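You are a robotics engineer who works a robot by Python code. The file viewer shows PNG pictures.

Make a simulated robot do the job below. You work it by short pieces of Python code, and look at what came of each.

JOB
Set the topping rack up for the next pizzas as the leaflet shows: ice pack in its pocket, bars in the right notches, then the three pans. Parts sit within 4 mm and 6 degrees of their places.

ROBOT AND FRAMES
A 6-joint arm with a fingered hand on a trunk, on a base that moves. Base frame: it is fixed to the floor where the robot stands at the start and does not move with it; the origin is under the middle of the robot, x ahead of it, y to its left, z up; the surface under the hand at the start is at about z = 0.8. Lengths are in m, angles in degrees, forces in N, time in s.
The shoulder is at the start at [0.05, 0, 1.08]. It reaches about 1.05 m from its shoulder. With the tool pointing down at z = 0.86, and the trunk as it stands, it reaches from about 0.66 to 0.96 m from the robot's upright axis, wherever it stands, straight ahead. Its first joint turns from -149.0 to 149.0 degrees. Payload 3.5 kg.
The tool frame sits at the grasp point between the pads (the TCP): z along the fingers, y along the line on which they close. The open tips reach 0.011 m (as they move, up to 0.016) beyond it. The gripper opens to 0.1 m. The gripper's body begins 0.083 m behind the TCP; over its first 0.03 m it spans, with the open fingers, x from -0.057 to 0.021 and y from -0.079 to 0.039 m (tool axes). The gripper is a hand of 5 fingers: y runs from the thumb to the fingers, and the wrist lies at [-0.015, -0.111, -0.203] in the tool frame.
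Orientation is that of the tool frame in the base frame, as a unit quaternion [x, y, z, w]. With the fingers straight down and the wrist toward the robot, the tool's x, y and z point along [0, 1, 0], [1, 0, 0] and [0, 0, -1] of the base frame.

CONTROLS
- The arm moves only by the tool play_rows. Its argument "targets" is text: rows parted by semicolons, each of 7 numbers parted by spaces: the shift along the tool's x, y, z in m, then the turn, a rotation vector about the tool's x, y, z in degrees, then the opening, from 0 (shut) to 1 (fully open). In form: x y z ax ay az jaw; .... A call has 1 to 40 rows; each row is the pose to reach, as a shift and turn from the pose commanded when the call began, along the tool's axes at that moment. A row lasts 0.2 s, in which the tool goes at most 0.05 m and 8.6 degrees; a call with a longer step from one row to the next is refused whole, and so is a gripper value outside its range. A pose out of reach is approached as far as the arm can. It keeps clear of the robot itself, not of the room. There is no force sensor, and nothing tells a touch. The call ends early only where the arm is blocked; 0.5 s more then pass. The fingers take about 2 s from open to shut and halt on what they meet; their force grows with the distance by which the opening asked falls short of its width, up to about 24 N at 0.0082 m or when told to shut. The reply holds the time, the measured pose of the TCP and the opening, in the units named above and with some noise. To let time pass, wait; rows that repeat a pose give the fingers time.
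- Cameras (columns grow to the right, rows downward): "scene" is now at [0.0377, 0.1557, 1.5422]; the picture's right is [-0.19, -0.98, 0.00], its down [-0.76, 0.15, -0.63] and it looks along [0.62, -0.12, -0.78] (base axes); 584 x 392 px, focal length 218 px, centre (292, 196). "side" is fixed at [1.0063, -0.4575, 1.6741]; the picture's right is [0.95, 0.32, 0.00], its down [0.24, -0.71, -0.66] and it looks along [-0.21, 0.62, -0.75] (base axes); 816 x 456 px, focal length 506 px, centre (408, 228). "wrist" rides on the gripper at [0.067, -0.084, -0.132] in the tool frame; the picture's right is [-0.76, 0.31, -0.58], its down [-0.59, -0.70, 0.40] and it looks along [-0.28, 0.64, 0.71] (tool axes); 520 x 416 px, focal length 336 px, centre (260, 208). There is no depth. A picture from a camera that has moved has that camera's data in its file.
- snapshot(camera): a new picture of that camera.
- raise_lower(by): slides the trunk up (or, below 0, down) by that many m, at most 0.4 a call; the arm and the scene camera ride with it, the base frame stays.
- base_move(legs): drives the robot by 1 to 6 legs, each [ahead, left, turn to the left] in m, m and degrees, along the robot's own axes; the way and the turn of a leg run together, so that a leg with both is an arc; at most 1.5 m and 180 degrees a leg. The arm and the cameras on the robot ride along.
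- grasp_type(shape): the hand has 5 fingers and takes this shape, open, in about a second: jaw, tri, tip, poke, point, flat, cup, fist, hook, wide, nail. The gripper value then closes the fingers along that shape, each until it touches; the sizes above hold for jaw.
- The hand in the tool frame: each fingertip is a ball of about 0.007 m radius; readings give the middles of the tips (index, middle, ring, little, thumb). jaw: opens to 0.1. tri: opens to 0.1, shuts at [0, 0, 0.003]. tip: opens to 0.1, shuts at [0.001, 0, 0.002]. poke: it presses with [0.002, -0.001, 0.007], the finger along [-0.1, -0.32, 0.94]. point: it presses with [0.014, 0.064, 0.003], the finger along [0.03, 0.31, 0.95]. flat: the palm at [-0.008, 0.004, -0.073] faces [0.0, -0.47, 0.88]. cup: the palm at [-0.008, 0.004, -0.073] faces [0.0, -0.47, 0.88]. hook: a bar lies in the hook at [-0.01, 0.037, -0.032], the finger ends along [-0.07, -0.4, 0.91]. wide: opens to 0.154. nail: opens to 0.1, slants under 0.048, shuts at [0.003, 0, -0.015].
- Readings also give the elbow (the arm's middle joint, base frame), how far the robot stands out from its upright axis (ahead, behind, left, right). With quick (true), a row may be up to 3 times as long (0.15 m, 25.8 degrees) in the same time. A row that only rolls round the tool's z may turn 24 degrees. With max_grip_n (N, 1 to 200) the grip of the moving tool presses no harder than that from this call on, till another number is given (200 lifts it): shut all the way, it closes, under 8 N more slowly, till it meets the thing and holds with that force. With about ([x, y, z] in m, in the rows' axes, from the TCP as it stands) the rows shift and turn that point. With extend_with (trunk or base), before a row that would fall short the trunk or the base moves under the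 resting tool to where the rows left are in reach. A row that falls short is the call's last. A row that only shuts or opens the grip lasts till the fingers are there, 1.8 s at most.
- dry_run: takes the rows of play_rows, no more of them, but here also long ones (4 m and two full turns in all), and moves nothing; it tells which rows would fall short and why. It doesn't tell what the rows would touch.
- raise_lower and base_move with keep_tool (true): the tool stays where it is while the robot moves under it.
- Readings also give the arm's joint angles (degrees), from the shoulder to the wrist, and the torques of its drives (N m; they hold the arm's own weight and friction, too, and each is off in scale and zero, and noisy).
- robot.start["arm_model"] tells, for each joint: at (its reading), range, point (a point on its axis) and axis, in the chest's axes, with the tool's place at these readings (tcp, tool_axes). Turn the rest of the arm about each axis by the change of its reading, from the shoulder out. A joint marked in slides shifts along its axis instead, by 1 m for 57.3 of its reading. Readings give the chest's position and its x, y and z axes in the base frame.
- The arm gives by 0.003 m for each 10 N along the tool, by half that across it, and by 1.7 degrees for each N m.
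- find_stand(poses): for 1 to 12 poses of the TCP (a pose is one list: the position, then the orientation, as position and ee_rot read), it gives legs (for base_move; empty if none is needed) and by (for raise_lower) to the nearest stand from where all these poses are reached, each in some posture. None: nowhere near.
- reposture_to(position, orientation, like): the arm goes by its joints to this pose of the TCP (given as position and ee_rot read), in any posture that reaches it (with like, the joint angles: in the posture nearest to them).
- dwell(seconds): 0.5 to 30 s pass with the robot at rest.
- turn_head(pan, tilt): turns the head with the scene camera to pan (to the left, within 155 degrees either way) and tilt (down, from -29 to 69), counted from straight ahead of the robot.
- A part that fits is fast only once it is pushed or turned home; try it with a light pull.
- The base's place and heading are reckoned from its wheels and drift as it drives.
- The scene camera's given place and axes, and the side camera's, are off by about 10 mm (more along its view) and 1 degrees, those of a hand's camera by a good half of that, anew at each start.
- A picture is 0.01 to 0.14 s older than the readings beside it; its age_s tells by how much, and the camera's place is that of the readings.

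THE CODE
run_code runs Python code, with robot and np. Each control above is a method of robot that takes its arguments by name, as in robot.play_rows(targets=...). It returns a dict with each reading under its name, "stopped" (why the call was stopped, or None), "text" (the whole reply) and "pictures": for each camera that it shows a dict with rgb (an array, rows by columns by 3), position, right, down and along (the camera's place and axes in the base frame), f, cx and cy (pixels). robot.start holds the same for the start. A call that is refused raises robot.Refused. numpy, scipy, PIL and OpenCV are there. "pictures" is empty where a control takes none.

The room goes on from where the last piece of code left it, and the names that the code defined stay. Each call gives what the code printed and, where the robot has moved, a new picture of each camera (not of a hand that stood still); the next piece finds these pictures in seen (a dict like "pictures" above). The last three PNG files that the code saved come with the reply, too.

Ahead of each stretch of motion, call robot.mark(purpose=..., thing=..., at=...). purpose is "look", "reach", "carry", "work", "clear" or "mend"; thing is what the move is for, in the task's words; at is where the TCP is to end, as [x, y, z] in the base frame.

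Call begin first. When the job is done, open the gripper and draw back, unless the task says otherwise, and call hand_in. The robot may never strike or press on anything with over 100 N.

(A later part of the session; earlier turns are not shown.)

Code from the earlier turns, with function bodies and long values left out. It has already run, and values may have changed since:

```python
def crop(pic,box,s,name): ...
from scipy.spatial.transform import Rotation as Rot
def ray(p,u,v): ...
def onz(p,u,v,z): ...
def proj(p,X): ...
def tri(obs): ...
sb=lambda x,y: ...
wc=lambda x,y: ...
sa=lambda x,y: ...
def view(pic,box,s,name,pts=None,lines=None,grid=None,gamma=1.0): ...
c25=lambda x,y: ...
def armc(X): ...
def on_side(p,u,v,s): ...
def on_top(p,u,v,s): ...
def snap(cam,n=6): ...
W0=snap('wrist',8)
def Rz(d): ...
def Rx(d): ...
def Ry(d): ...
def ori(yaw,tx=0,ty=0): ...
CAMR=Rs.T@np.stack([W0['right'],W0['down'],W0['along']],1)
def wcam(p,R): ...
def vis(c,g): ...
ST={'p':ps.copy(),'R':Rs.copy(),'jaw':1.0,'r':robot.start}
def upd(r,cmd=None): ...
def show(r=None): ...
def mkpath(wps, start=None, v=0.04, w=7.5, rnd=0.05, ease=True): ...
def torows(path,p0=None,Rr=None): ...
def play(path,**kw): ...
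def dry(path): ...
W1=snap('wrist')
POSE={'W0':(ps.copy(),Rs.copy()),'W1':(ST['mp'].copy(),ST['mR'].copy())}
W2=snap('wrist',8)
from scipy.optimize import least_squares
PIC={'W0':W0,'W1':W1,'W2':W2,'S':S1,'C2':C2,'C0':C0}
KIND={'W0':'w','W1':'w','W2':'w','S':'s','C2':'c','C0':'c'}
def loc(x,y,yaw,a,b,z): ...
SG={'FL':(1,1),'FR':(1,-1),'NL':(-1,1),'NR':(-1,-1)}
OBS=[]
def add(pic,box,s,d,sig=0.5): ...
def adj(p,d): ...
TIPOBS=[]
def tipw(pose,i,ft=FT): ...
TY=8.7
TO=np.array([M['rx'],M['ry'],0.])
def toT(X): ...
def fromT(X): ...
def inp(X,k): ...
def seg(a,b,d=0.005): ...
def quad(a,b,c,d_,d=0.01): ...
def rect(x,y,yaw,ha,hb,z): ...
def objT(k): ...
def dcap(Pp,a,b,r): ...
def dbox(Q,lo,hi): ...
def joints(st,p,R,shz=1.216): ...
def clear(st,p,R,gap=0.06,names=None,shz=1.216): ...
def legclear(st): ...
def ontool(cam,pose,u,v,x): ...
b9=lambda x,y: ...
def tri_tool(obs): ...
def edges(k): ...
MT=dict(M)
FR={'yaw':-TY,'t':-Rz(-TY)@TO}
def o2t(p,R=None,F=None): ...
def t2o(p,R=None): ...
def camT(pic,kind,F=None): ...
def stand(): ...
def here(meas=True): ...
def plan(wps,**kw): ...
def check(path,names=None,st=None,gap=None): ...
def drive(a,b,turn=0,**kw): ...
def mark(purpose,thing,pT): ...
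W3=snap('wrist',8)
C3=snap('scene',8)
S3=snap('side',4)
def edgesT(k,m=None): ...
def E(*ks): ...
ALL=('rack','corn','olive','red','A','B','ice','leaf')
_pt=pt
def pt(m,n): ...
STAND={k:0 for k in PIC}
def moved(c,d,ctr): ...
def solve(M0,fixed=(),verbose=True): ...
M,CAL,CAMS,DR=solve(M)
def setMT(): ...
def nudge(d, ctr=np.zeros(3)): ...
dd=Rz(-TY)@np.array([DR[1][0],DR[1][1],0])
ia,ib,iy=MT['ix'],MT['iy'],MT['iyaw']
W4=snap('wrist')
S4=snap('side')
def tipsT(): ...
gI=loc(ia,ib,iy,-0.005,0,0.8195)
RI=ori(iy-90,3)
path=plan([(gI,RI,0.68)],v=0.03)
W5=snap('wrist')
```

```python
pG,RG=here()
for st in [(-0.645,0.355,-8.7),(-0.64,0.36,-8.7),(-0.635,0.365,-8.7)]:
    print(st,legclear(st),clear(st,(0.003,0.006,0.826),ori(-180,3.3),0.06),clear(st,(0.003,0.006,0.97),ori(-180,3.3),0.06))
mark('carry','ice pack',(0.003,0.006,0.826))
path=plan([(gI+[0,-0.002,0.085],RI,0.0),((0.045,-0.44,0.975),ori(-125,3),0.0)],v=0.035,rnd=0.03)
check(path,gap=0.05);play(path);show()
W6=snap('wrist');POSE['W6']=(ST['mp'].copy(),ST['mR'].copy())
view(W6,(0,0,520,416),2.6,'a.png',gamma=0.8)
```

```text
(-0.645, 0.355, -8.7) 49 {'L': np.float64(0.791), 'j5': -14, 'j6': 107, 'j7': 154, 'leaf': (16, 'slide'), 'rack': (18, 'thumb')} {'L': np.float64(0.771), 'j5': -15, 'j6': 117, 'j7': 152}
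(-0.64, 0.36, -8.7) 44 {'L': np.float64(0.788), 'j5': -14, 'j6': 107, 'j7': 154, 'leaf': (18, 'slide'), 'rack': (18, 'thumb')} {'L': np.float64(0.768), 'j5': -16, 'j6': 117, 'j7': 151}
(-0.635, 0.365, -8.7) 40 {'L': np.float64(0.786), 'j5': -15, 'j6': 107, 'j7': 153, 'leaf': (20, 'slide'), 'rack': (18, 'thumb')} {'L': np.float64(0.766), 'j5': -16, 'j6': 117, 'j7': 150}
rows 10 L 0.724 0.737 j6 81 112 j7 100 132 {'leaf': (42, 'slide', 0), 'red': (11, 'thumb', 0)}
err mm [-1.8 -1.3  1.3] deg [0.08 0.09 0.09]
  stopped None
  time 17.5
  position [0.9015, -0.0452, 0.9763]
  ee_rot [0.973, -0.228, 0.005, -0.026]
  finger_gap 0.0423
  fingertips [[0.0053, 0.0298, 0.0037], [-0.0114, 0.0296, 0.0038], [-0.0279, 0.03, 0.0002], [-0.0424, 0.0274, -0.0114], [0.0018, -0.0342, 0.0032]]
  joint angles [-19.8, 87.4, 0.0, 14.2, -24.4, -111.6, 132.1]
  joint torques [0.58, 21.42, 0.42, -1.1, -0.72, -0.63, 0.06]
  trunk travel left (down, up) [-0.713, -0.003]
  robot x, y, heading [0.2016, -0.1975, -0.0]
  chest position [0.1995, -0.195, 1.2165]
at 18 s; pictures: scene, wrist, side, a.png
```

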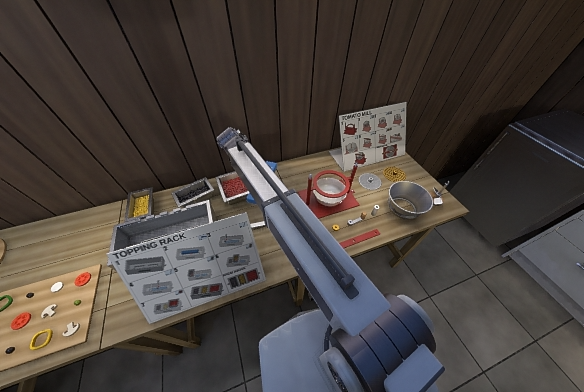

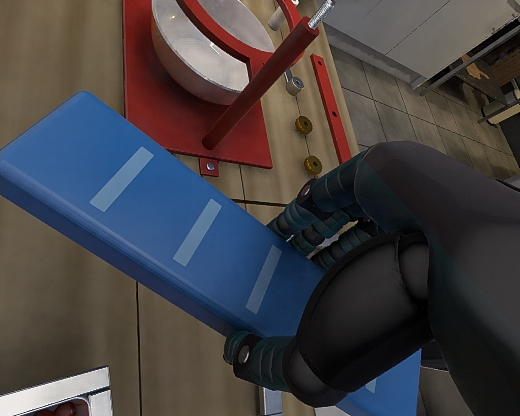

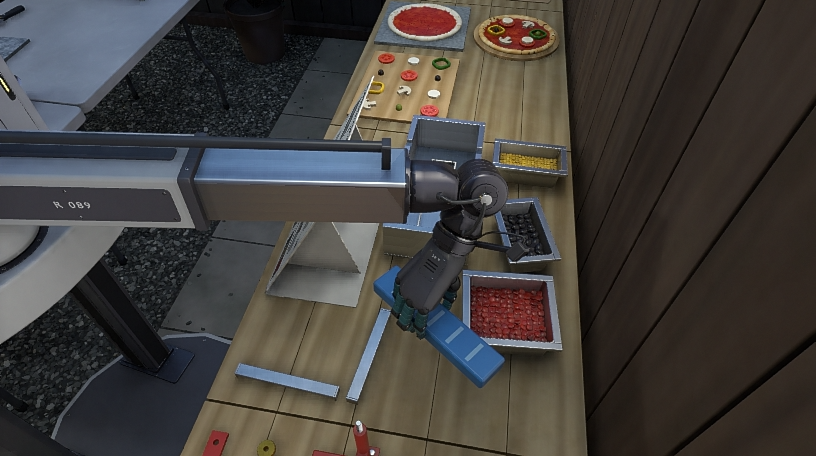

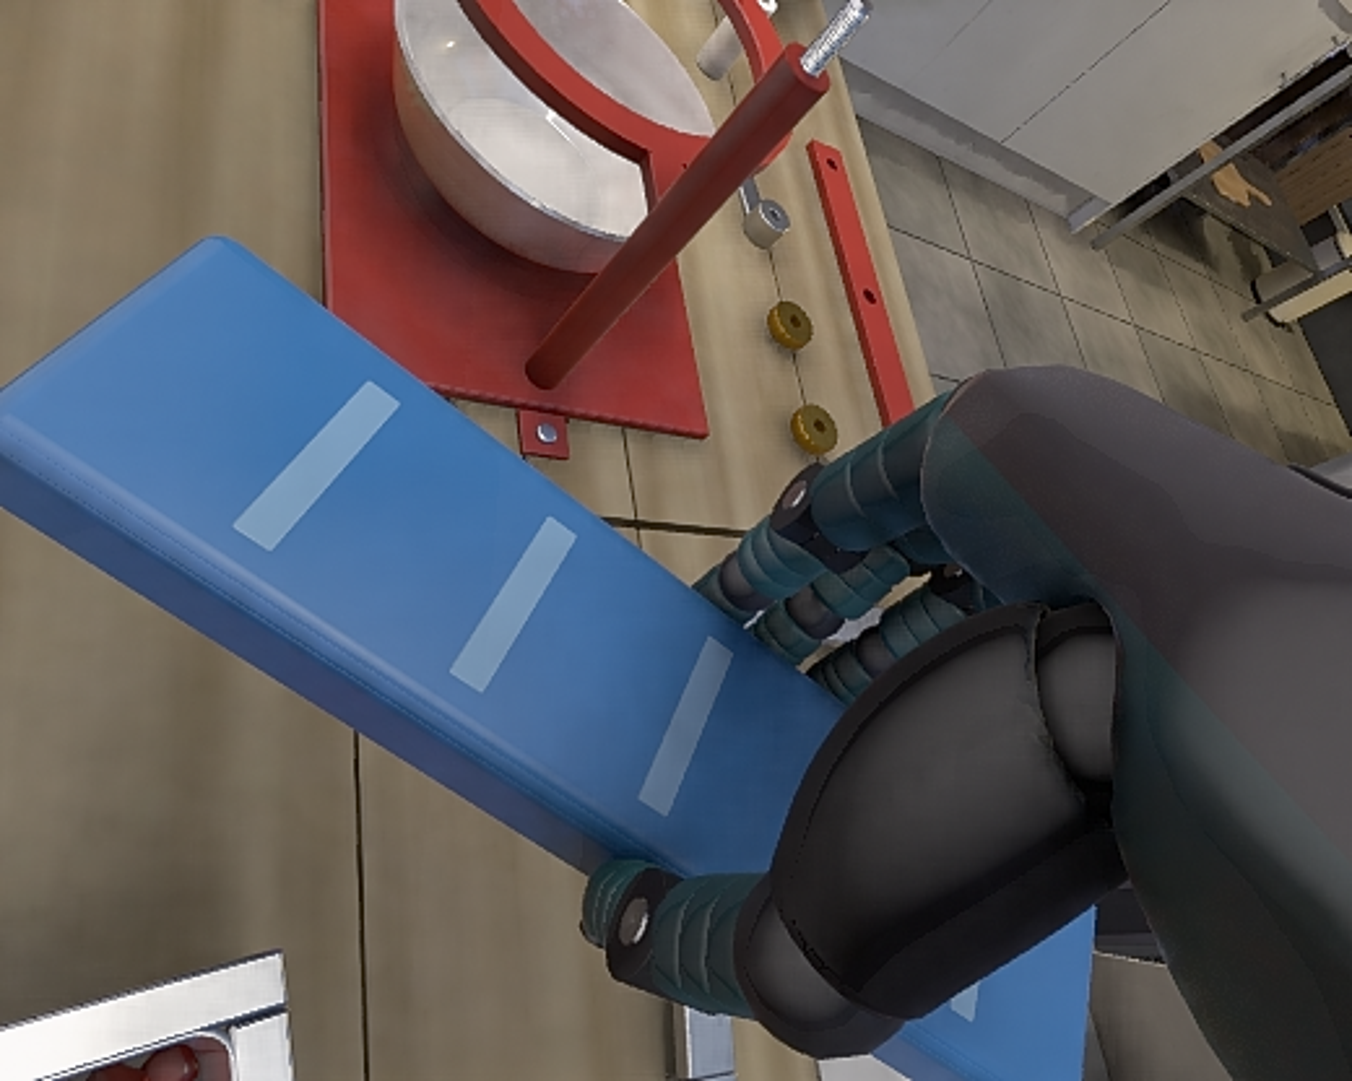

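```python
def toolcam(pic,pose):
    q=adj(pic,CAL['w']);p,R=pose;q['position']=R.T@(q['position']-p)
    for k in('right','down','along'): q[k]=R.T@q[k]
    return q
WT_CAM=toolcam(W6,POSE['W6']);print(WT_CAM['position'],toolcam(W5,POSE['W5'])['position'],toolcam(W3,POSE['W3'])['position'])
def stripes(hw,sl): return np.array([[ (i-2)*0.04+sa*hw,sb_*sl,0] for i in(4,3,2) for sa,sb_ in((1,-1),(-1,-1),(-1,1),(1,1))])
u6=np.array([(368,381),(400,403),(270,551),(232,526),(549,516),(577,535),(483,693),(450,672),(710,637),(733,653),(667,816),(638,800)])/2.6
u5=np.array([(367,381),(399,403),(271,559),(233,533),(553,519),(580,538),(487,700),(455,679),(713,640),(736,655),(673,822),(645,805)])/2.6
c5=camT(W5,'w')
s=least_squares(lambda x:(proj(c5,stripes(x[4],x[5])@Rz(x[3]).T+x[:3])-u5).ravel(),[ia,ib,0.826,iy,0.003,0.018],x_scale=[1,1,1,50,1,1]);print(s.x,np.abs(s.fun).max());hw,sl=s.x[4:]
def pnp(cam,X,uv,p0,R0_,sig=None):
    def f(x):
        r=(proj(cam,X@(Rot.from_rotvec(x[3:]).as_matrix()@R0_).T+p0+x[:3])-uv).ravel()/0.4
        return r if sig is None else np.r_[r,x/sig]
    s=least_squares(f,np.zeros(6));return p0+s.x[:3],Rot.from_rotvec(s.x[3:]).as_matrix()@R0_,np.abs(s.fun).max()*0.4
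p5,R5=o2t(*POSE['W5']);q0=R5.T@(s.x[:3]-p5);Q0=R5.T@Rz(s.x[3])
for u in(u5,u6):
    q,Q,e=pnp(WT_CAM,stripes(hw,sl),u,q0,Q0);print(q,np.degrees(Rot.from_matrix(Q0.T@Q).as_rotvec()),e)
ICE=(q,Q)
print(clear((-0.67,-0.05,-8.7),here()[0]+[0,0.44,0],here()[1]))
drive(-0.665,-0.05)
print(here()[0])
```

```text
[ 0.0757 -0.0865 -0.1368] [ 0.0747 -0.0828 -0.1387] [ 0.0754 -0.0861 -0.1389]
[ 0.1146 -0.4708  0.8303  5.4766  0.0032  0.0183] 0.672089432223828
[ 0.0077 -0.005  -0.007 ] [-0.3003 -0.3162  0.0505] 0.7081731366160682
[ 0.0083 -0.0042 -0.0061] [-0.3447  1.0413 -0.9909] 0.5164674733351262
{'L': np.float64(0.724), 'j5': -24, 'j6': 112, 'j7': 132}
leg [-0.0584  0.434 ]
None stand [-0.6633 -0.0409 -8.4326]
[0.0509 0.0054 0.976 ]
at 21 s; pictures: scene, wrist, side
```

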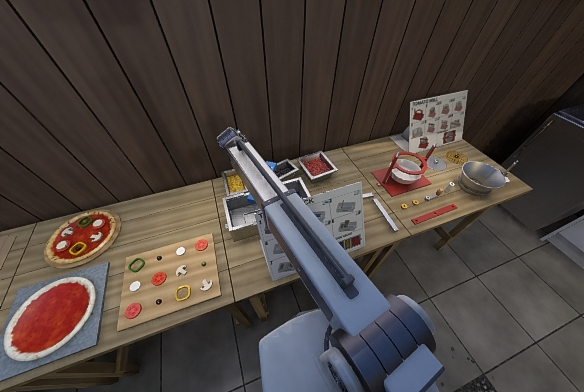

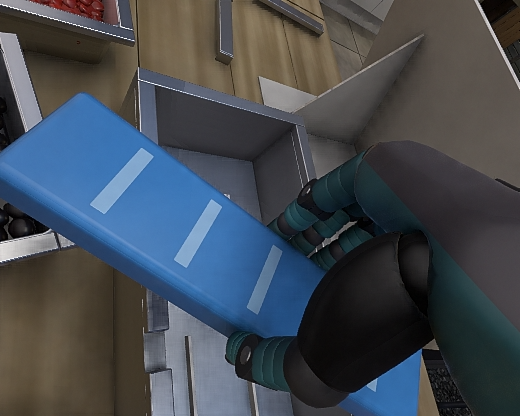

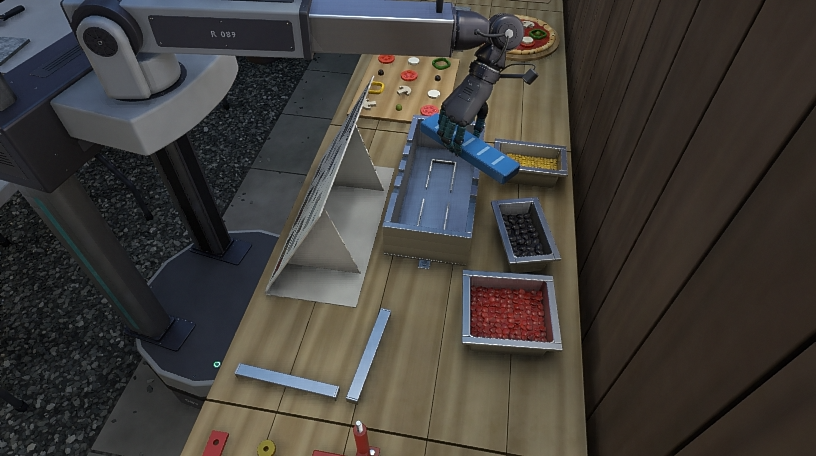

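```python
W7=snap('wrist');POSE['W7']=(ST['mp'].copy(),ST['mR'].copy());S7=snap('side');C7=snap('scene')
def rel(pic,pose):
    Mx=np.stack([pic['right'],pic['down'],pic['along']],1);return pose[1].T@(pic['position']-pose[0]),np.degrees(Rot.from_matrix(pose[1].T@Mx@CAMR.T).as_rotvec())
for k,w in dict(W0=W0,W1=W1,W2=W2,W3=W3,W4=W4,W5=W5,W6=W6,W7=W7).items(): print(k,*rel(w,POSE[k]))
FR1=dict(FR)
print('vs commanded')
print(*rel(W2,(np.array((0.59,0.05,1.18)),ori(60))))
print(*rel(W4,t2o(loc(ia,ib,iy,-0.006,0,0.821)+[0,0,0.085],ori(iy-90,4))))
print(*rel(W5,t2o(gI,RI)))
print(*rel(W6,t2o((0.045,-0.44,0.975),ori(-125,3))))
def rackE():
    L=edgesT('rack')
    for s_,k in((1,'tf'),(-1,'tn')):
        for i in range(8):
            a=pt(MT,'%s.%d'%(k,i));L.append([a,a-Rz(MT['ryaw'])@[s_*MT['ta'],0,0]])
    L+=[[pt(MT,'pe.NL'),pt(MT,'pk.NL'),pt(MT,'pk.FL'),pt(MT,'pe.FL')],[pt(MT,'pe.NR'),pt(MT,'pk.NR'),pt(MT,'pk.FR'),pt(MT,'pe.FR')]]
    return L
view(camT(W7,'w'),(0,0,520,416),2.8,'a.png',lines=rackE()+E('red','olive','A','B'),gamma=0.7)
```

```text
W0 [ 0.0665 -0.0841 -0.1305] [-0. -0. -0.]
W1 [ 0.0669 -0.0849 -0.1313] [-0.0141 -0.0998 -0.0406]
W2 [ 0.0655 -0.0838 -0.1308] [-0.0972 -0.1348 -0.2141]
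W3 [ 0.067  -0.0849 -0.1315] [-0.1229  0.0184 -0.0647]
W4 [ 0.0664 -0.0838 -0.13  ] [ 0.054  -0.1126 -0.0804]
W5 [ 0.0664 -0.0816 -0.1313] [-0.0531 -0.0787 -0.1091]
W6 [ 0.0674 -0.0853 -0.1294] [-0.2014 -0.0772 -0.0392]
W7 [ 0.0685 -0.0841 -0.1309] [-0.1481 -0.175  -0.086 ]
vs commanded
[ 0.0659 -0.0834 -0.1333] [-0.0381  0.0865 -0.0855]
[ 0.066  -0.0844 -0.13  ] [-0.1491 -0.0006 -0.0944]
[ 0.0652 -0.0835 -0.1334] [ 0.3023 -0.1378 -0.232 ]
[ 0.0665 -0.0834 -0.1307] [-0.1687 -0.2037 -0.1276]
at 21 s; pictures: a.png
```

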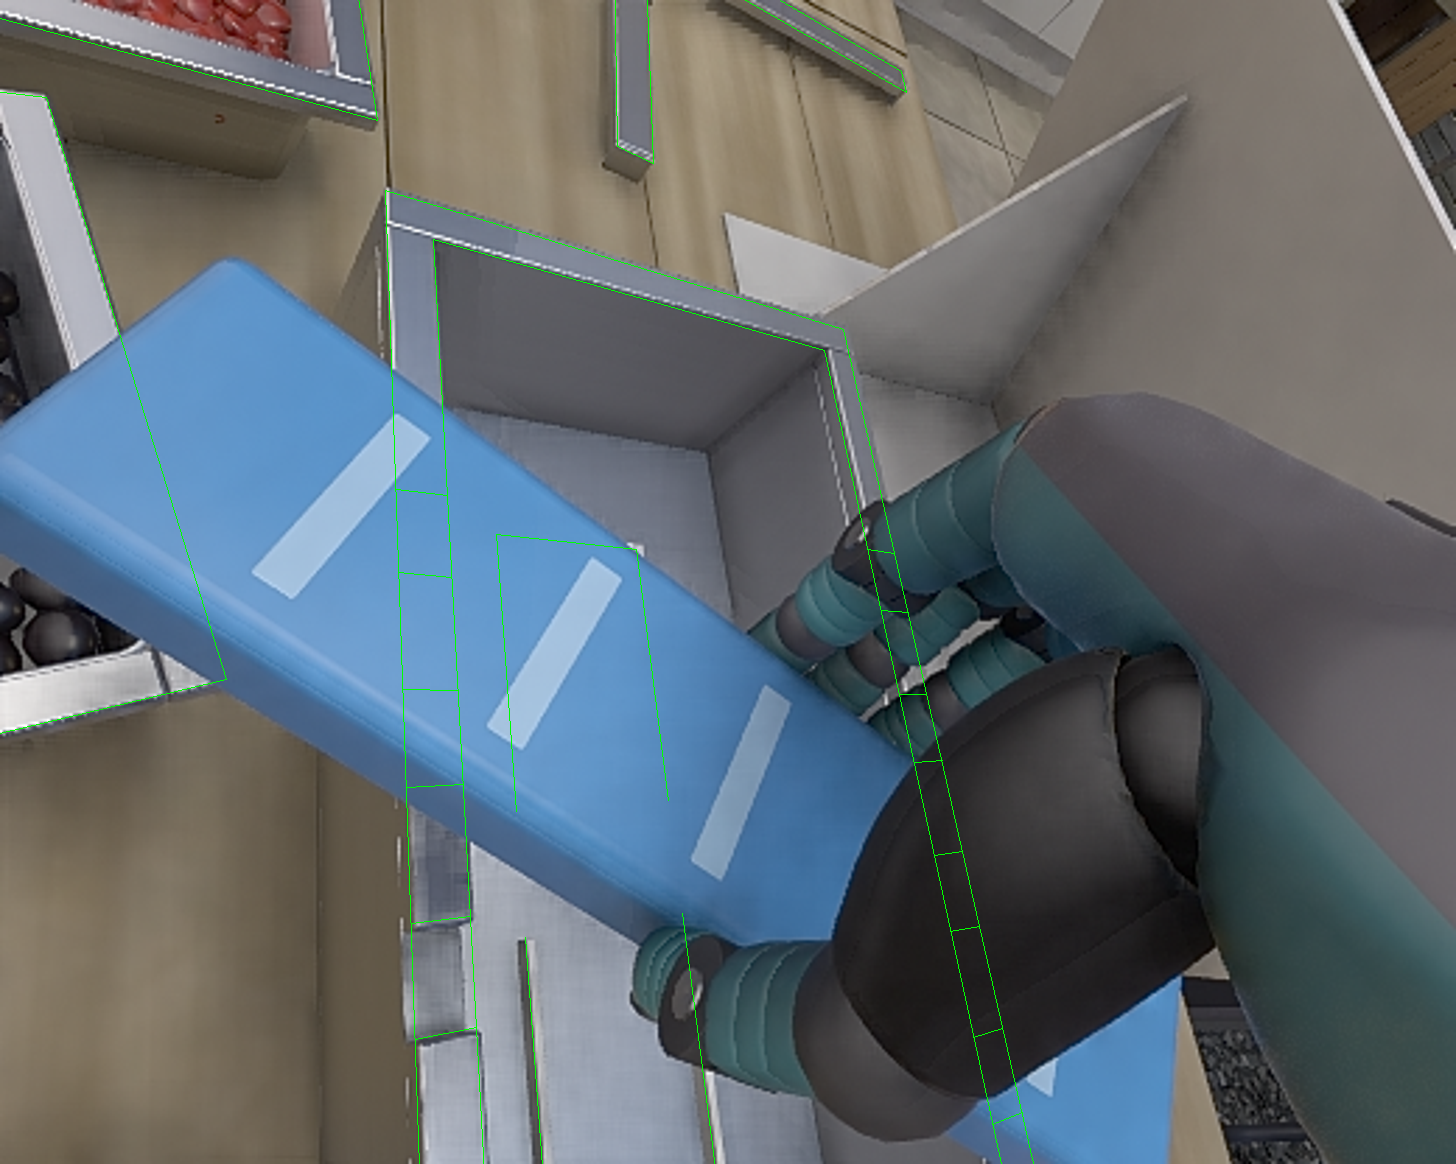

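```python
CAMp=np.array([0.067,-0.084,-0.1315])
WT_CAM=adj(dict(position=CAMp,right=CAMR[:,0],down=CAMR[:,1],along=CAMR[:,2],f=335.8,cx=260.,cy=208.),CAL['w'])
drive(-0.645,0.362,keep_tool=True);show()
print(here()[0],legclear(stand()))
W8=snap('wrist');POSE['W8']=(ST['mp'].copy(),ST['mR'].copy())
view(camT(W8,'w'),(0,0,520,416),2.8,'a.png',lines=rackE()+E('red','olive','A','B'),gamma=0.7)
```

```text
leg [-0.041   0.4012]
None stand [-0.6495  0.3615 -7.8326]
  stopped None
  time 29.4
  position [0.8433, 0.405, 0.9782]
  ee_rot [0.975, -0.223, 0.004, -0.025]
  finger_gap 0.0423
  fingertips [[0.0053, 0.0298, 0.0037], [-0.0108, 0.0312, 0.0038], [-0.0274, 0.0303, 0.0006], [-0.0424, 0.0274, -0.0114], [0.0009, -0.0325, 0.0027]]
  joint angles [12.0, 87.6, 0.0, 15.0, -32.9, -96.2, 103.2]
  joint torques [0.52, 21.99, 0.5, -1.49, -0.98, 0.02, 0.11]
  trunk travel left (down, up) [-0.712, -0.002]
  robot x, y, heading [0.0975, 0.6457, 0.7]
  chest position [0.096, 0.645, 1.2164]
[0.0523 0.0128 0.9782] 54
at 29 s; pictures: scene, wrist, side, a.png
```

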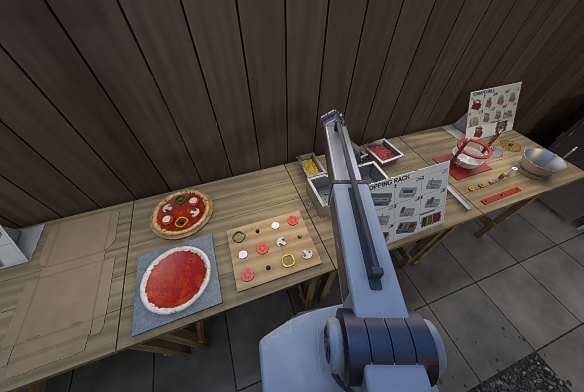

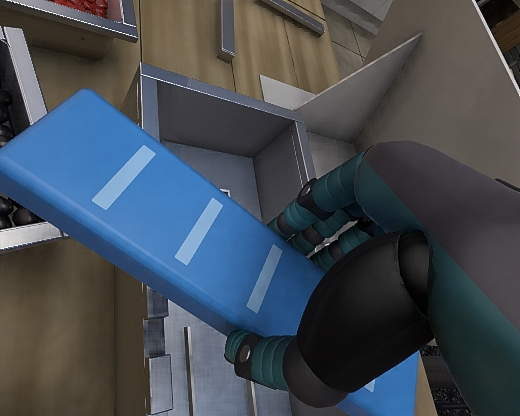

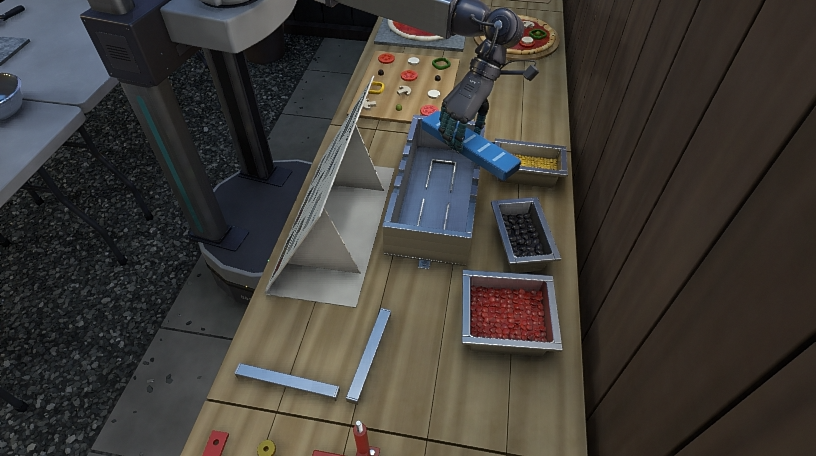

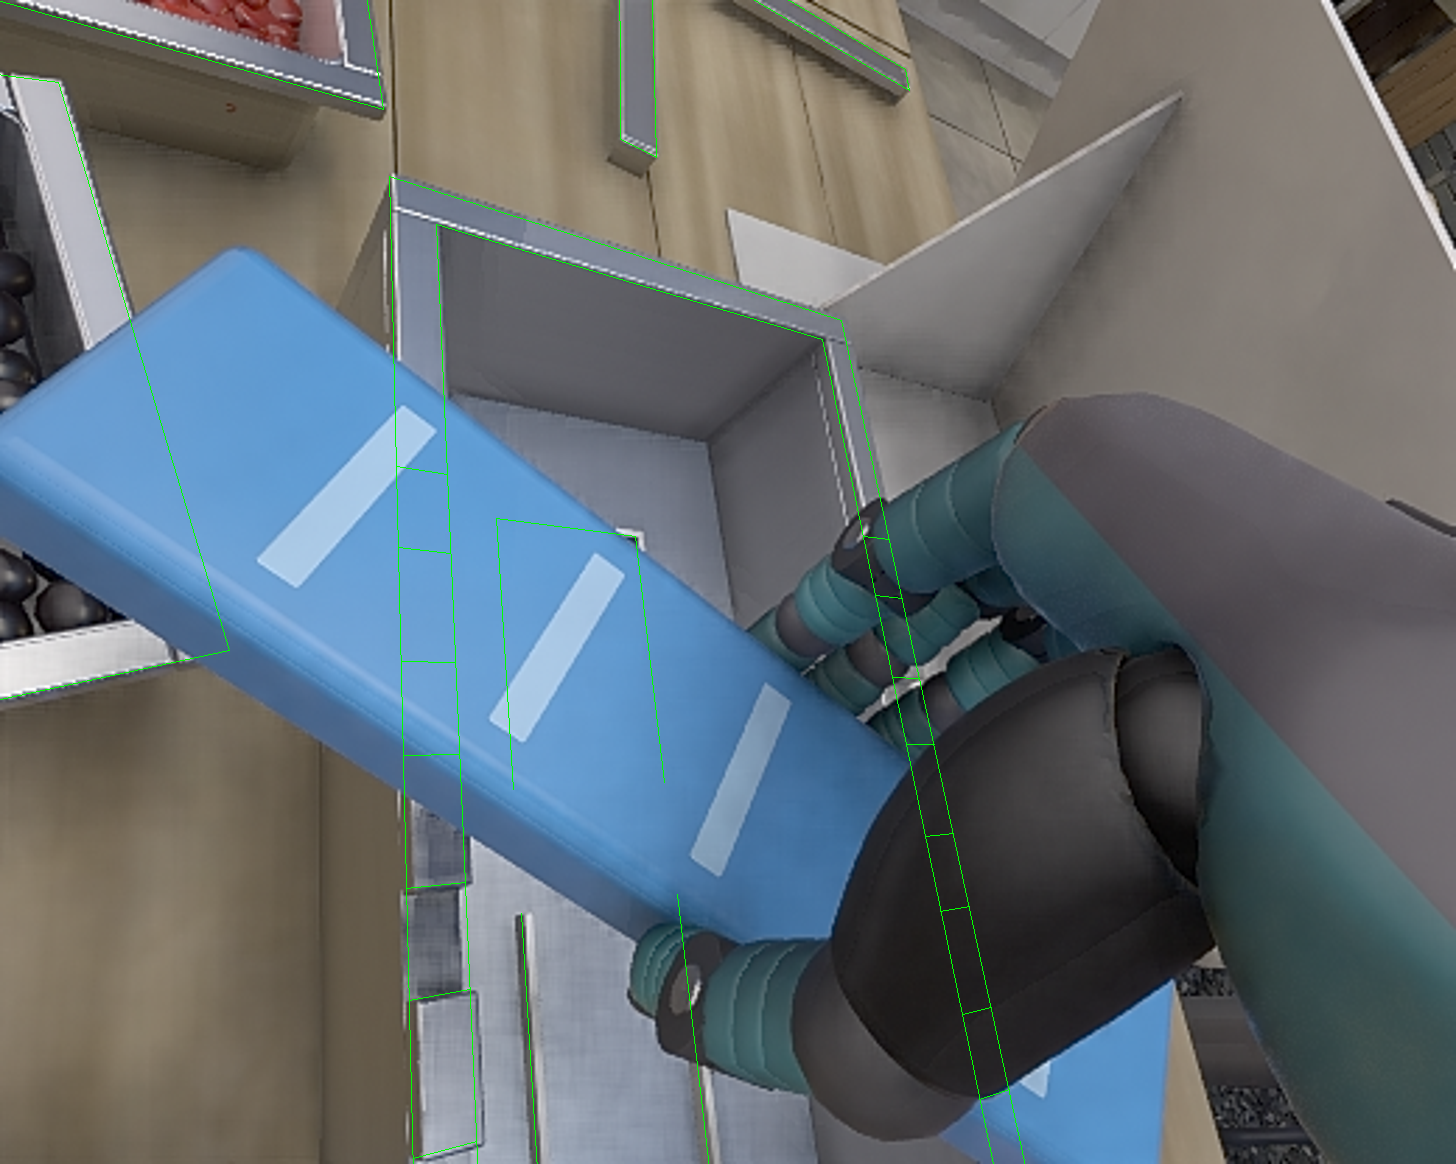

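```python
def stripes(hw=0.0032,sl=0.0184,sp=0.0402): return np.array([[ (i-2)*sp+sa*hw,sb_*sl,0] for i in(4,3,2) for sa,sb_ in((1,-1),(-1,-1),(-1,1),(1,1))]+[[-2*sp-hw,sl,0]])
u8=np.array([(404,404),(438,430),(295,588),(257,561),(596,552),(625,573),(522,742),(489,720),(766,683),(791,701),(720,877),(690,858),(1047,1097)])/2.8
q,Q,e=pnp(WT_CAM,stripes(),u8,*ICE);print(q,np.degrees(Rot.from_matrix(Q0.T@Q).as_rotvec()),e);ICE=(q,Q)
def toolfor(obj,p,R): 
    Rt=R@obj[1].T;return np.array(p)-Rt@obj[0],Rt
ra,rb,ry=MT['rx'],MT['ry'],MT['ryaw'];print(ra,rb,ry)
pP,RP=toolfor(ICE,(ra,rb,0.8045+0.0255),Rz(ry-90));print(pP,np.degrees(Rot.from_matrix(ori(-180).T@RP).as_rotvec()))
print(clear(stand(),pP,RP,0.05))
path=plan([(pP+[0,0,0.112],RP@Rx(3),0),(pP+[0,0,0.04],RP,0)],v=0.03,rnd=0.015)
check(path,gap=0.05);dry(path)
def icepts(p,R):
    c=p+R@ICE[0];Q=R@ICE[1];return np.array([c+Q@[sa*0.12,sb_*0.025,-0.025] for sa in(1,-1) for sb_ in(1,-1)])
for x in path:
    I=icepts(*o2t(x[0],x[1]));print(np.round([np.abs(I[:,0]).max(),I[:,2].min()],3),end=' ')
```

```text
[ 0.0075 -0.0023 -0.0071] [-0.3545  0.6186 -1.2369] 0.7148484489111979
-0.00029134791949332205 0.0003465164642982108 -0.08355596464178916
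[-0.0022  0.0078  0.8227] [ 3.7094  0.5349 -1.0709]
{'L': np.float64(0.79), 'j5': -15, 'j6': 106, 'j7': 153, 'leaf': (19, 'slide'), 'rack': (24, 'fing')}
rows 12 L 0.743 0.781 j6 98 111 j7 106 153 {'rack': (23, 'fing', 11), 'leaf': (24, 'slide', 11)}
every row is in reach
fingertips at the last pose, as now bent (base frame): [[0.761, 0.382, 0.858], [0.757, 0.398, 0.858], [0.754, 0.414, 0.861], [0.755, 0.43, 0.874], [0.822, 0.398, 0.863]]
[0.164 0.956] [0.15  0.951] [0.133 0.946] [0.116 0.941] [0.097 0.935] [0.078 0.929] [0.057 0.924] [0.036 0.918] [0.026 0.901] [0.025 0.875] [0.025 0.854] [0.025 0.845]
at 29 s; pictures: scene, wrist, side
```

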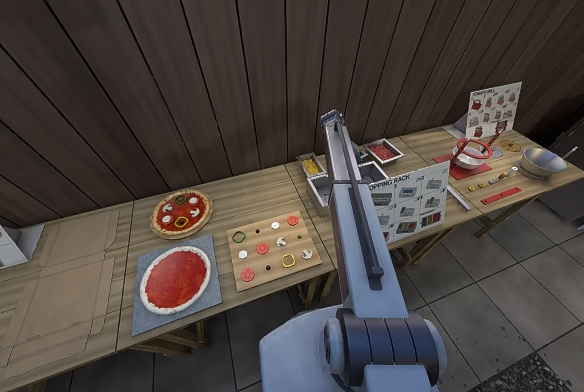

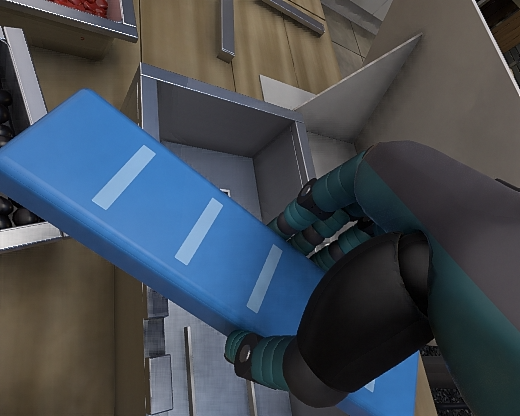

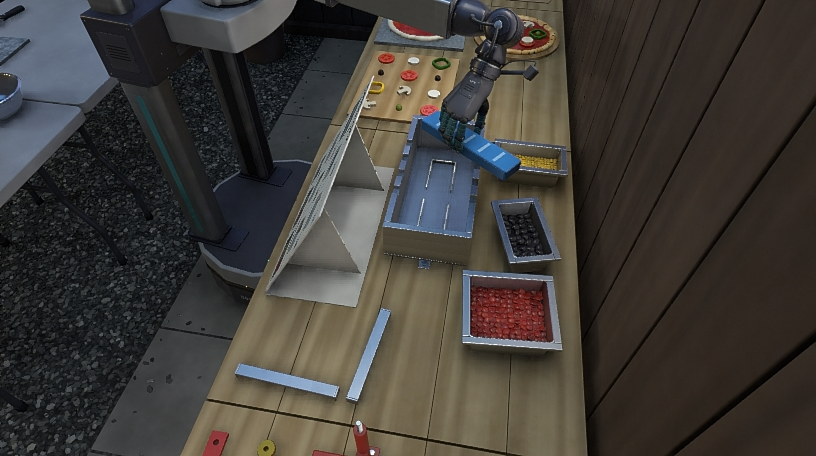

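```python
path=plan([(pP+[0,0,0.112],RP@Rx(3),0),(pP+[0,0,0.025],RP,0)],v=0.03,rnd=0.015)
play(path);show()
W9=snap('wrist');POSE['W9']=(ST['mp'].copy(),ST['mR'].copy());S9=snap('side')
view(camT(W9,'w'),(0,0,520,416),2.8,'a.png',lines=rackE(),gamma=0.7)
view(W9,(0,0,520,416),2.8,'b.png',gamma=0.7)
view(camT(S9,'s'),(340,40,560,270),5,'c.png',gamma=0.7)
```

```text
err mm [-0.2  1.2  1.6] deg [-0.04 -0.32  0.05]
  stopped None
  time 32.9
  position [0.7899, 0.3931, 0.8493]
  ee_rot [0.764, -0.645, 0.027, -0.023]
  finger_gap 0.0423
  fingertips [[0.0053, 0.0298, 0.0037], [-0.0108, 0.0312, 0.0038], [-0.0274, 0.0303, 0.0006], [-0.043, 0.0262, -0.0122], [0.0009, -0.0325, 0.0027]]
  joint angles [17.4, 78.4, 0.0, 17.4, -15.1, -107.8, 153.0]
  joint torques [0.78, 22.07, 0.56, -5.12, -0.52, -0.7, 0.13]
  trunk travel left (down, up) [-0.712, -0.002]
  robot x, y, heading [0.0975, 0.6456, 0.7]
  chest position [0.0963, 0.6447, 1.2164]
at 33 s; pictures: scene, wrist, side, a.png, b.png, c.png
```

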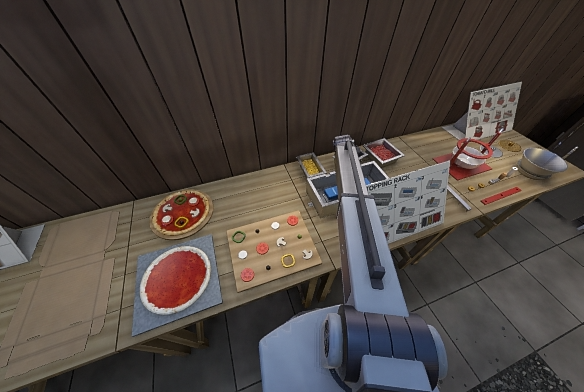

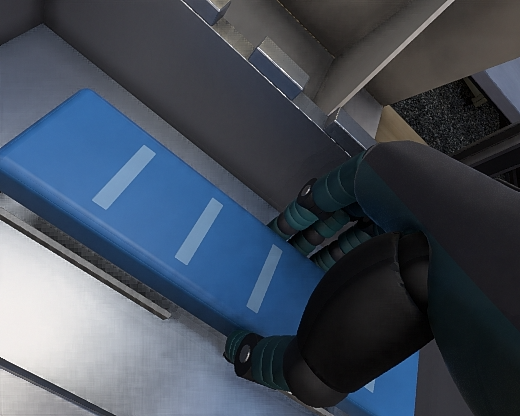

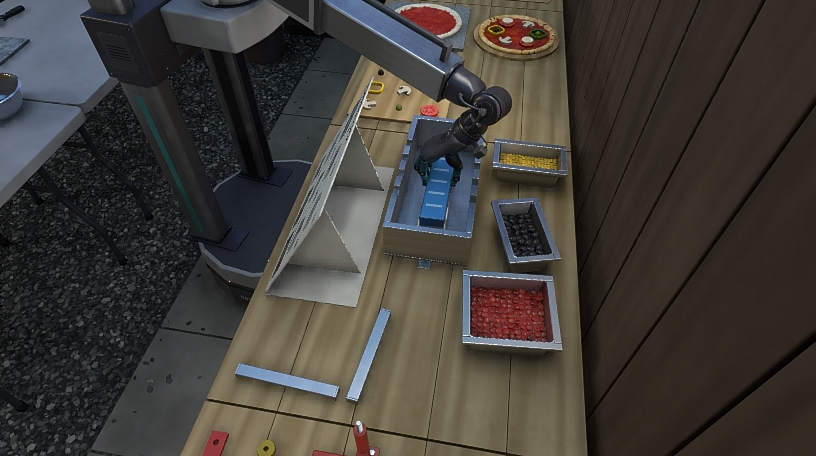

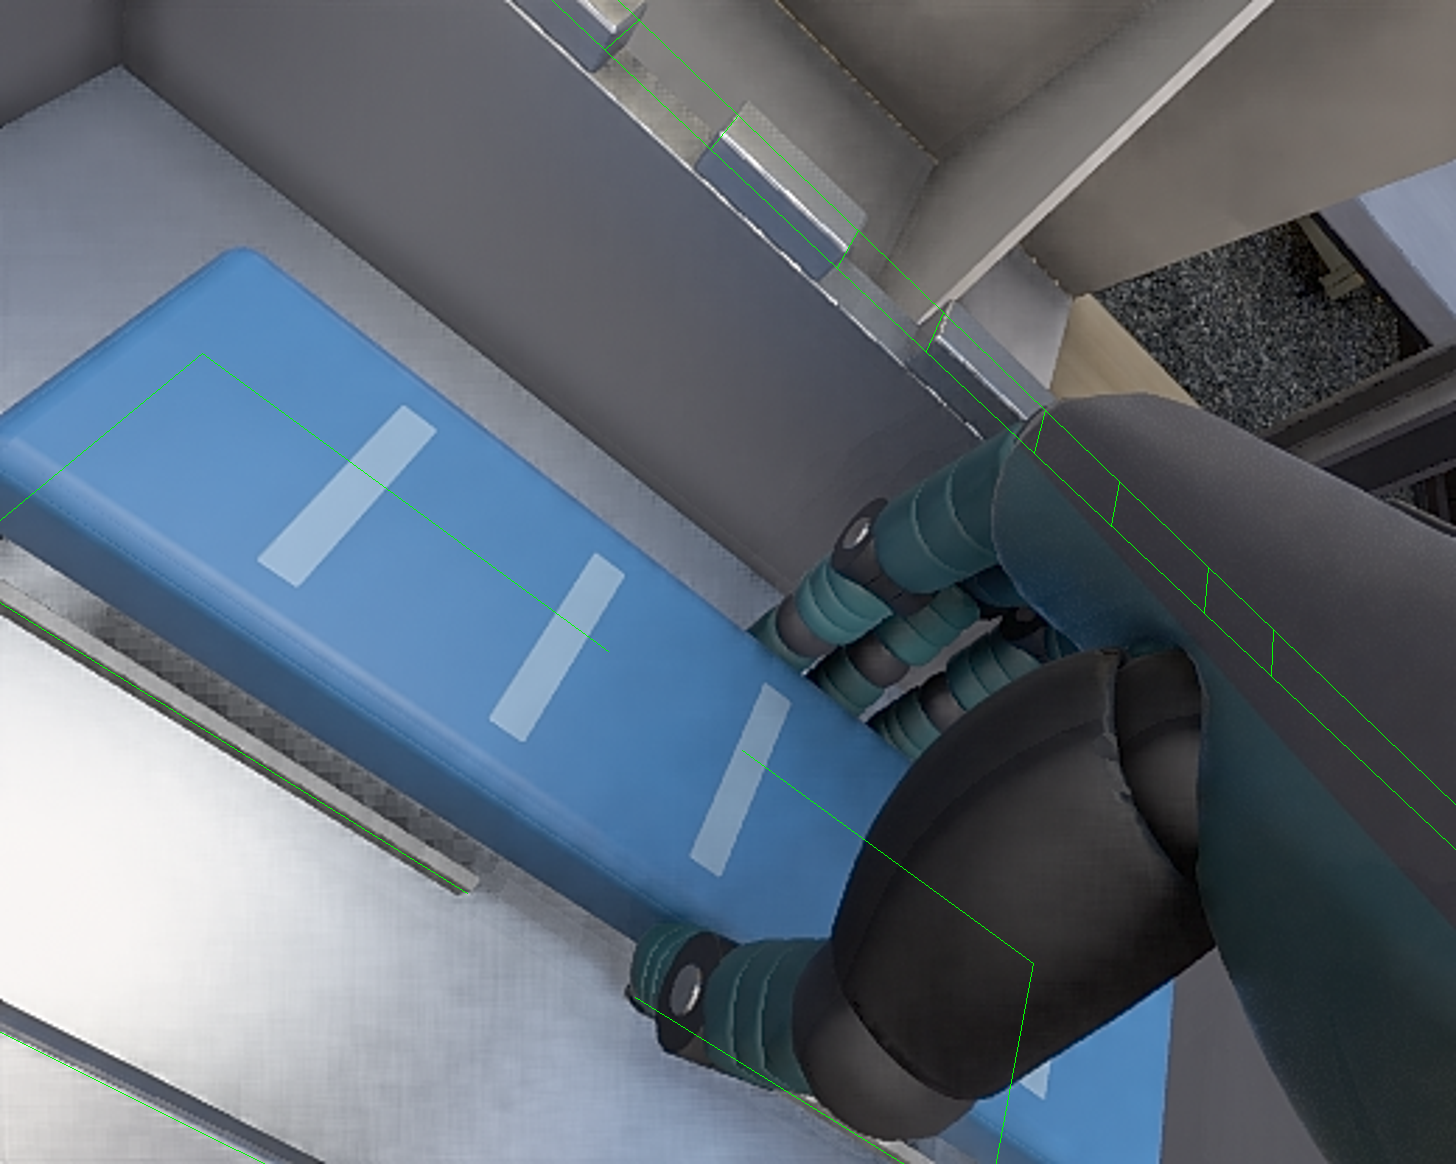

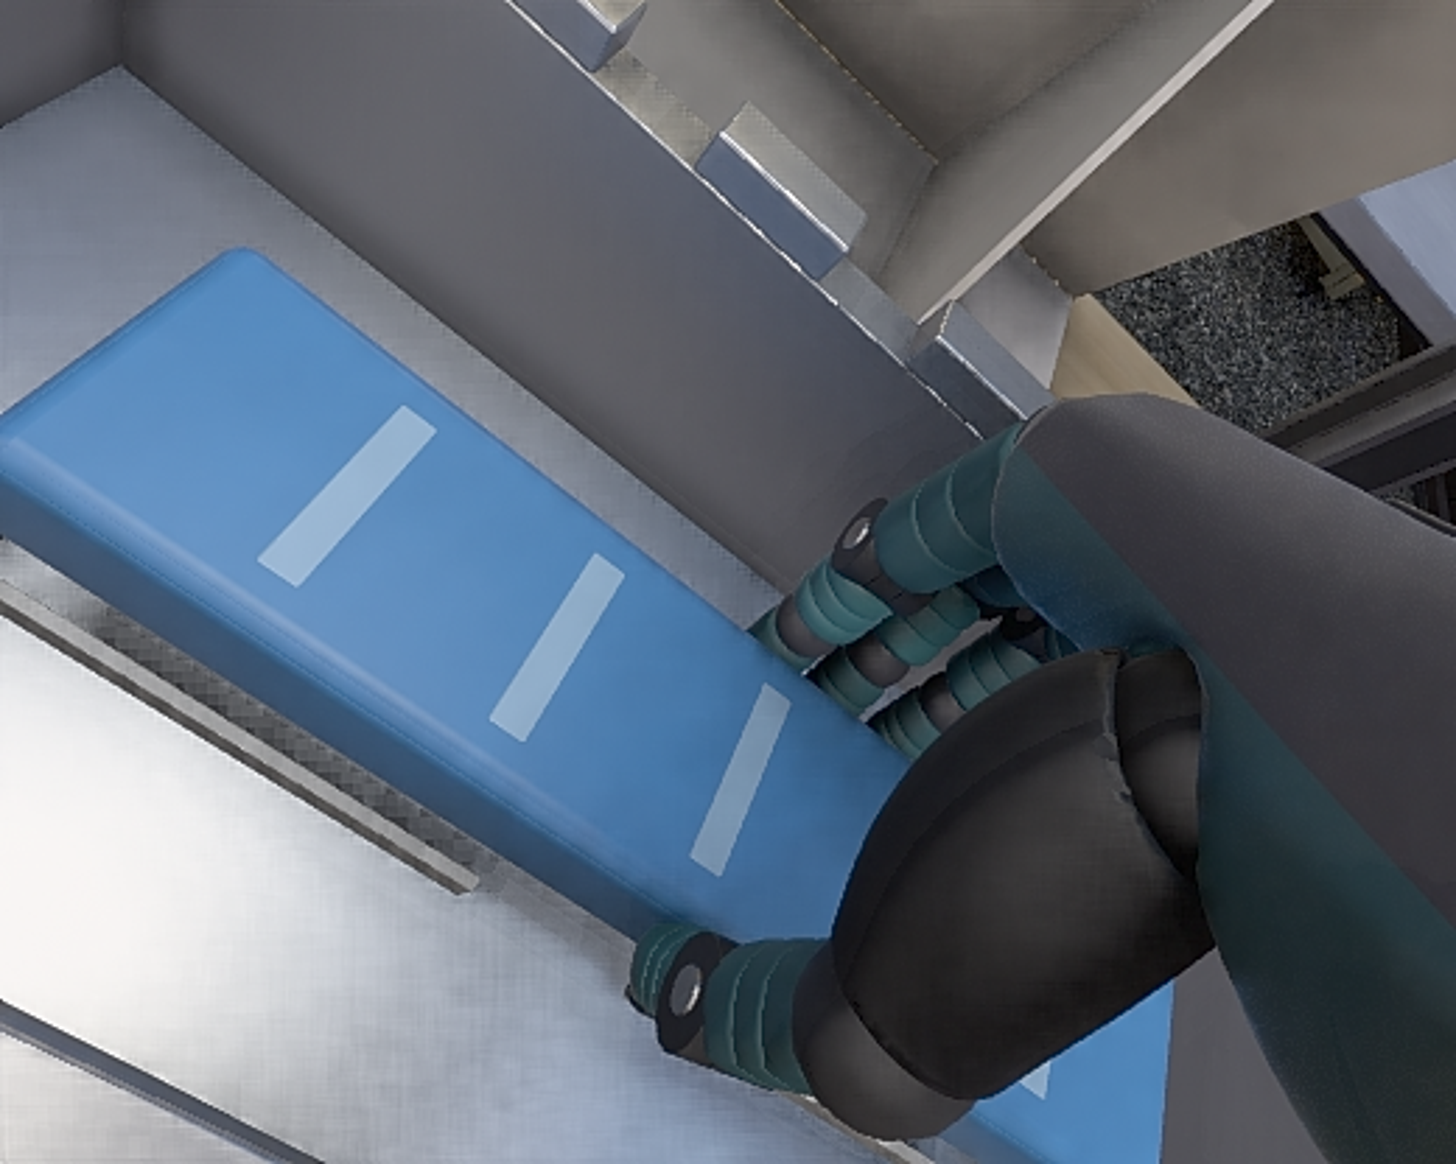

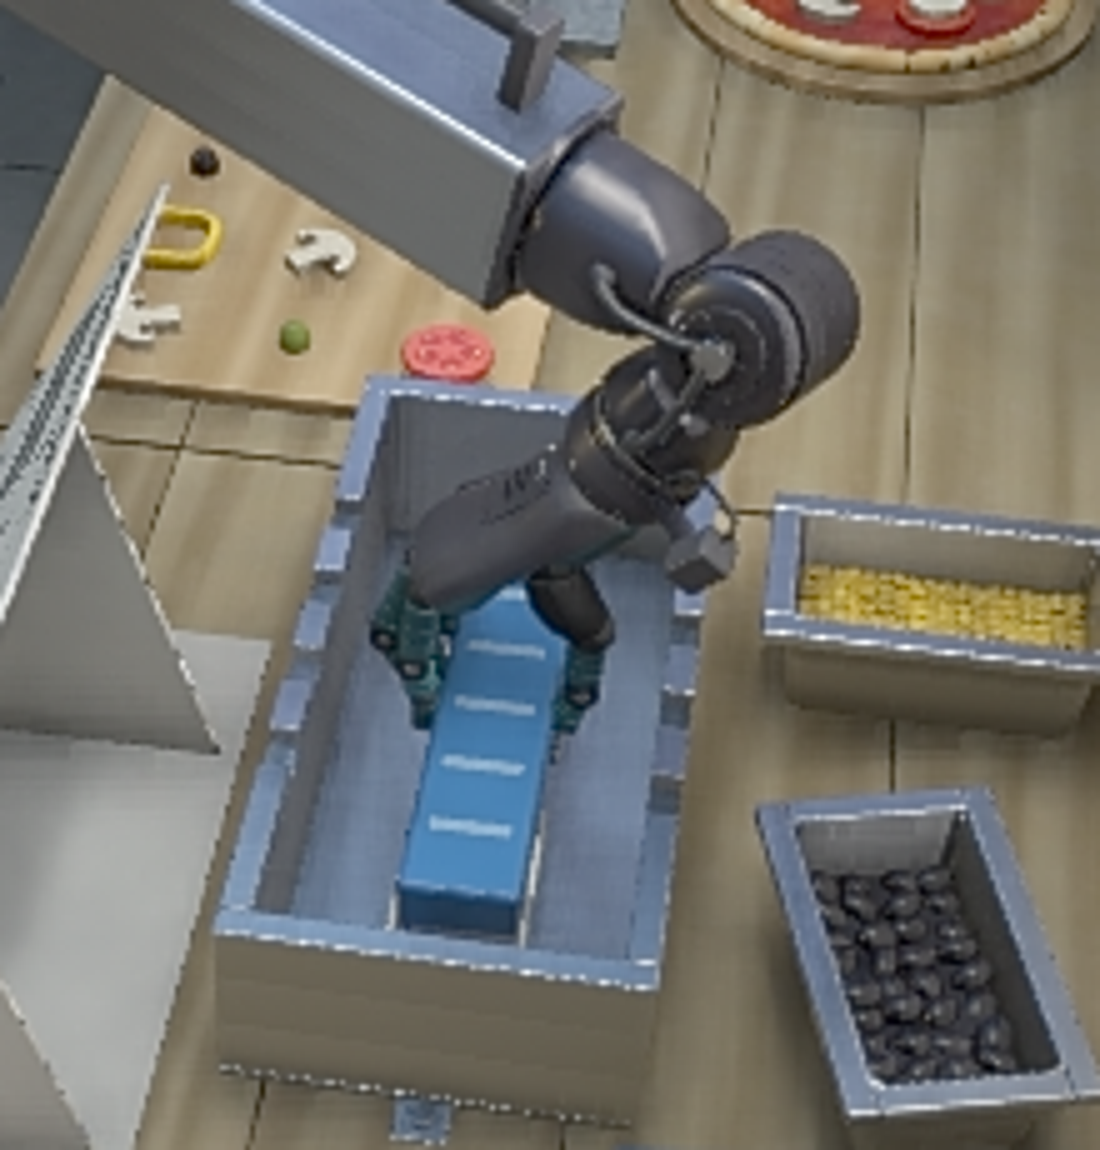

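```python
def rk(a,b,z): return loc(MT['rx'],MT['ry'],MT['ryaw'],a,b,MT['zt']+z)
def inner(n): 
    return pt(MT,n)+Rz(MT['ryaw'])@[MT['ta']*(1 if n[1]=='n' else -1),0,0]
def locate(cam,pts,lines=(),sp=0.004,sr=0.3,sig=0.6,verbose=True):
    # refine a camera pose (in T) on points (X,u,v) and lines (X1,X2,u,v)
    def mk(x):
        q=dict(cam);Q=Rot.from_rotvec(x[3:]).as_matrix();q['position']=cam['position']+x[:3]
        for k in('right','down','along'): q[k]=Q@cam[k]
        return q
    def res(x):
        q=mk(x);r=[proj(q,X)-[u,v] for X,u,v in pts]
        for X1,X2,u,v in lines:
            n=np.cross(X1-q['position'],X2-q['position']);l=np.array([n@q['right'],n@q['down'],n@q['along']])
            r.append([(l[0]*(u-q['cx'])+l[1]*(v-q['cy'])+l[2]*q['f'])/np.hypot(l[0],l[1])])
        return np.concatenate(r)
    s=least_squares(lambda x:np.r_[res(x)/sig,x[:3]/sp,x[3:]/np.radians(sr)],np.zeros(6),loss='soft_l1',f_scale=2)
    if verbose:
        r=res(s.x);print('shift mm',np.round(s.x[:3]*1000,1),'turn',np.round(np.degrees(s.x[3:]),2),'rms',np.round(np.sqrt(np.mean(r**2)),2),'sd',np.round(np.sqrt(np.diag(np.linalg.inv(s.jac.T@s.jac)))[:3]*1000,1))
        if len(r)<45: print(np.round(r,1))
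    return mk(s.x)
def toolfromcam(c):
    Mc=np.stack([c['right'],c['down'],c['along']],1);Mt=np.stack([WT_CAM['right'],WT_CAM['down'],WT_CAM['along']],1);R=Mc@Mt.T
    return c['position']-R@WT_CAM['position'],R
k=1/2.8;ai=MT['Ha']-MT['ta'];bi=MT['Hb']-MT['tb']
pts9=[(X,u*k,v*k) for X,u,v in [(inner('tn.6'),722,133),(inner('tn.5'),848,250),(pt(MT,'tn.6'),748,100),(pt(MT,'tn.5'),866,215),(inner('tn.4'),938,335),(pt(MT,'tn.4'),953,299),(inner('tn.7'),613,35),(pt(MT,'floor.NR'),120,65),(pt(MT,'pe.FR'),475,881)]]
ln9=[(a,b,u*k,v*k) for a,b,u,v in [(rk(ai,-.1,MT['rh']),rk(ai,0,MT['rh']),0,1027),(rk(ai,-.1,MT['rh']),rk(ai,0,MT['rh']),280,1162),(rk(ai,-.1,MT['zf']),rk(ai,0,MT['zf']),0,1000),(rk(ai,-.1,MT['zf']),rk(ai,0,MT['zf']),322,1162),
   (pt(MT,'pk.FR'),pt(MT,'pe.FR'),10,593),(pt(MT,'pk.FR'),pt(MT,'pe.FR'),920,1158),(rk(-ai,-.1,MT['zf']),rk(-ai,0,MT['zf']),780,597)]]
c9=locate(camT(W9,'w'),pts9,ln9)
p9,R9=toolfromcam(c9);print('tool',p9,'commanded',here(False)[0],'read',here()[0])
print('ice',p9+R9@ICE[0],np.degrees(Rot.from_matrix(R9@ICE[1]@Rz(90-ry)).as_rotvec()))
# the side camera's say
s9=camT(S9,'s');X=np.array([p9+R9@(ICE[0]+ICE[1]@[(i-2)*0.0402,s_*0.0184,0]) for i in(1,2,3,4) for s_ in(1,-1)])
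view(s9,(405,150,475,240),13,'a.png',pts=X,lines=rackE()[-2:],gamma=0.8)
view(c9,(0,0,520,416),2.4,'b.png',lines=rackE(),gamma=0.7)
```

```text
shift mm [ 0.1  0.1 -2.6] turn [-0.04 -0.26 -0.19] rms 0.86 sd [0.3 0.5 0.3]
[-0.8 -0.3 -0.3  0.9 -0.2 -0.3  0.8  0.3  0.   1.2  0.5  0.  -0.2 -1.6 -0.4 -0.   0.   1.9  1.1 -0.1  0.4  0.4 -1.7 -1.2  1.5]
tool [-0.0013  0.0091  0.8475] commanded [-0.0022  0.0078  0.8477] read [-0.0023  0.009   0.8493]
ice [0.0005 0.0017 0.8549] [ 0.0518 -0.5773 -0.15  ]
at 33 s; pictures: a.png, b.png
```

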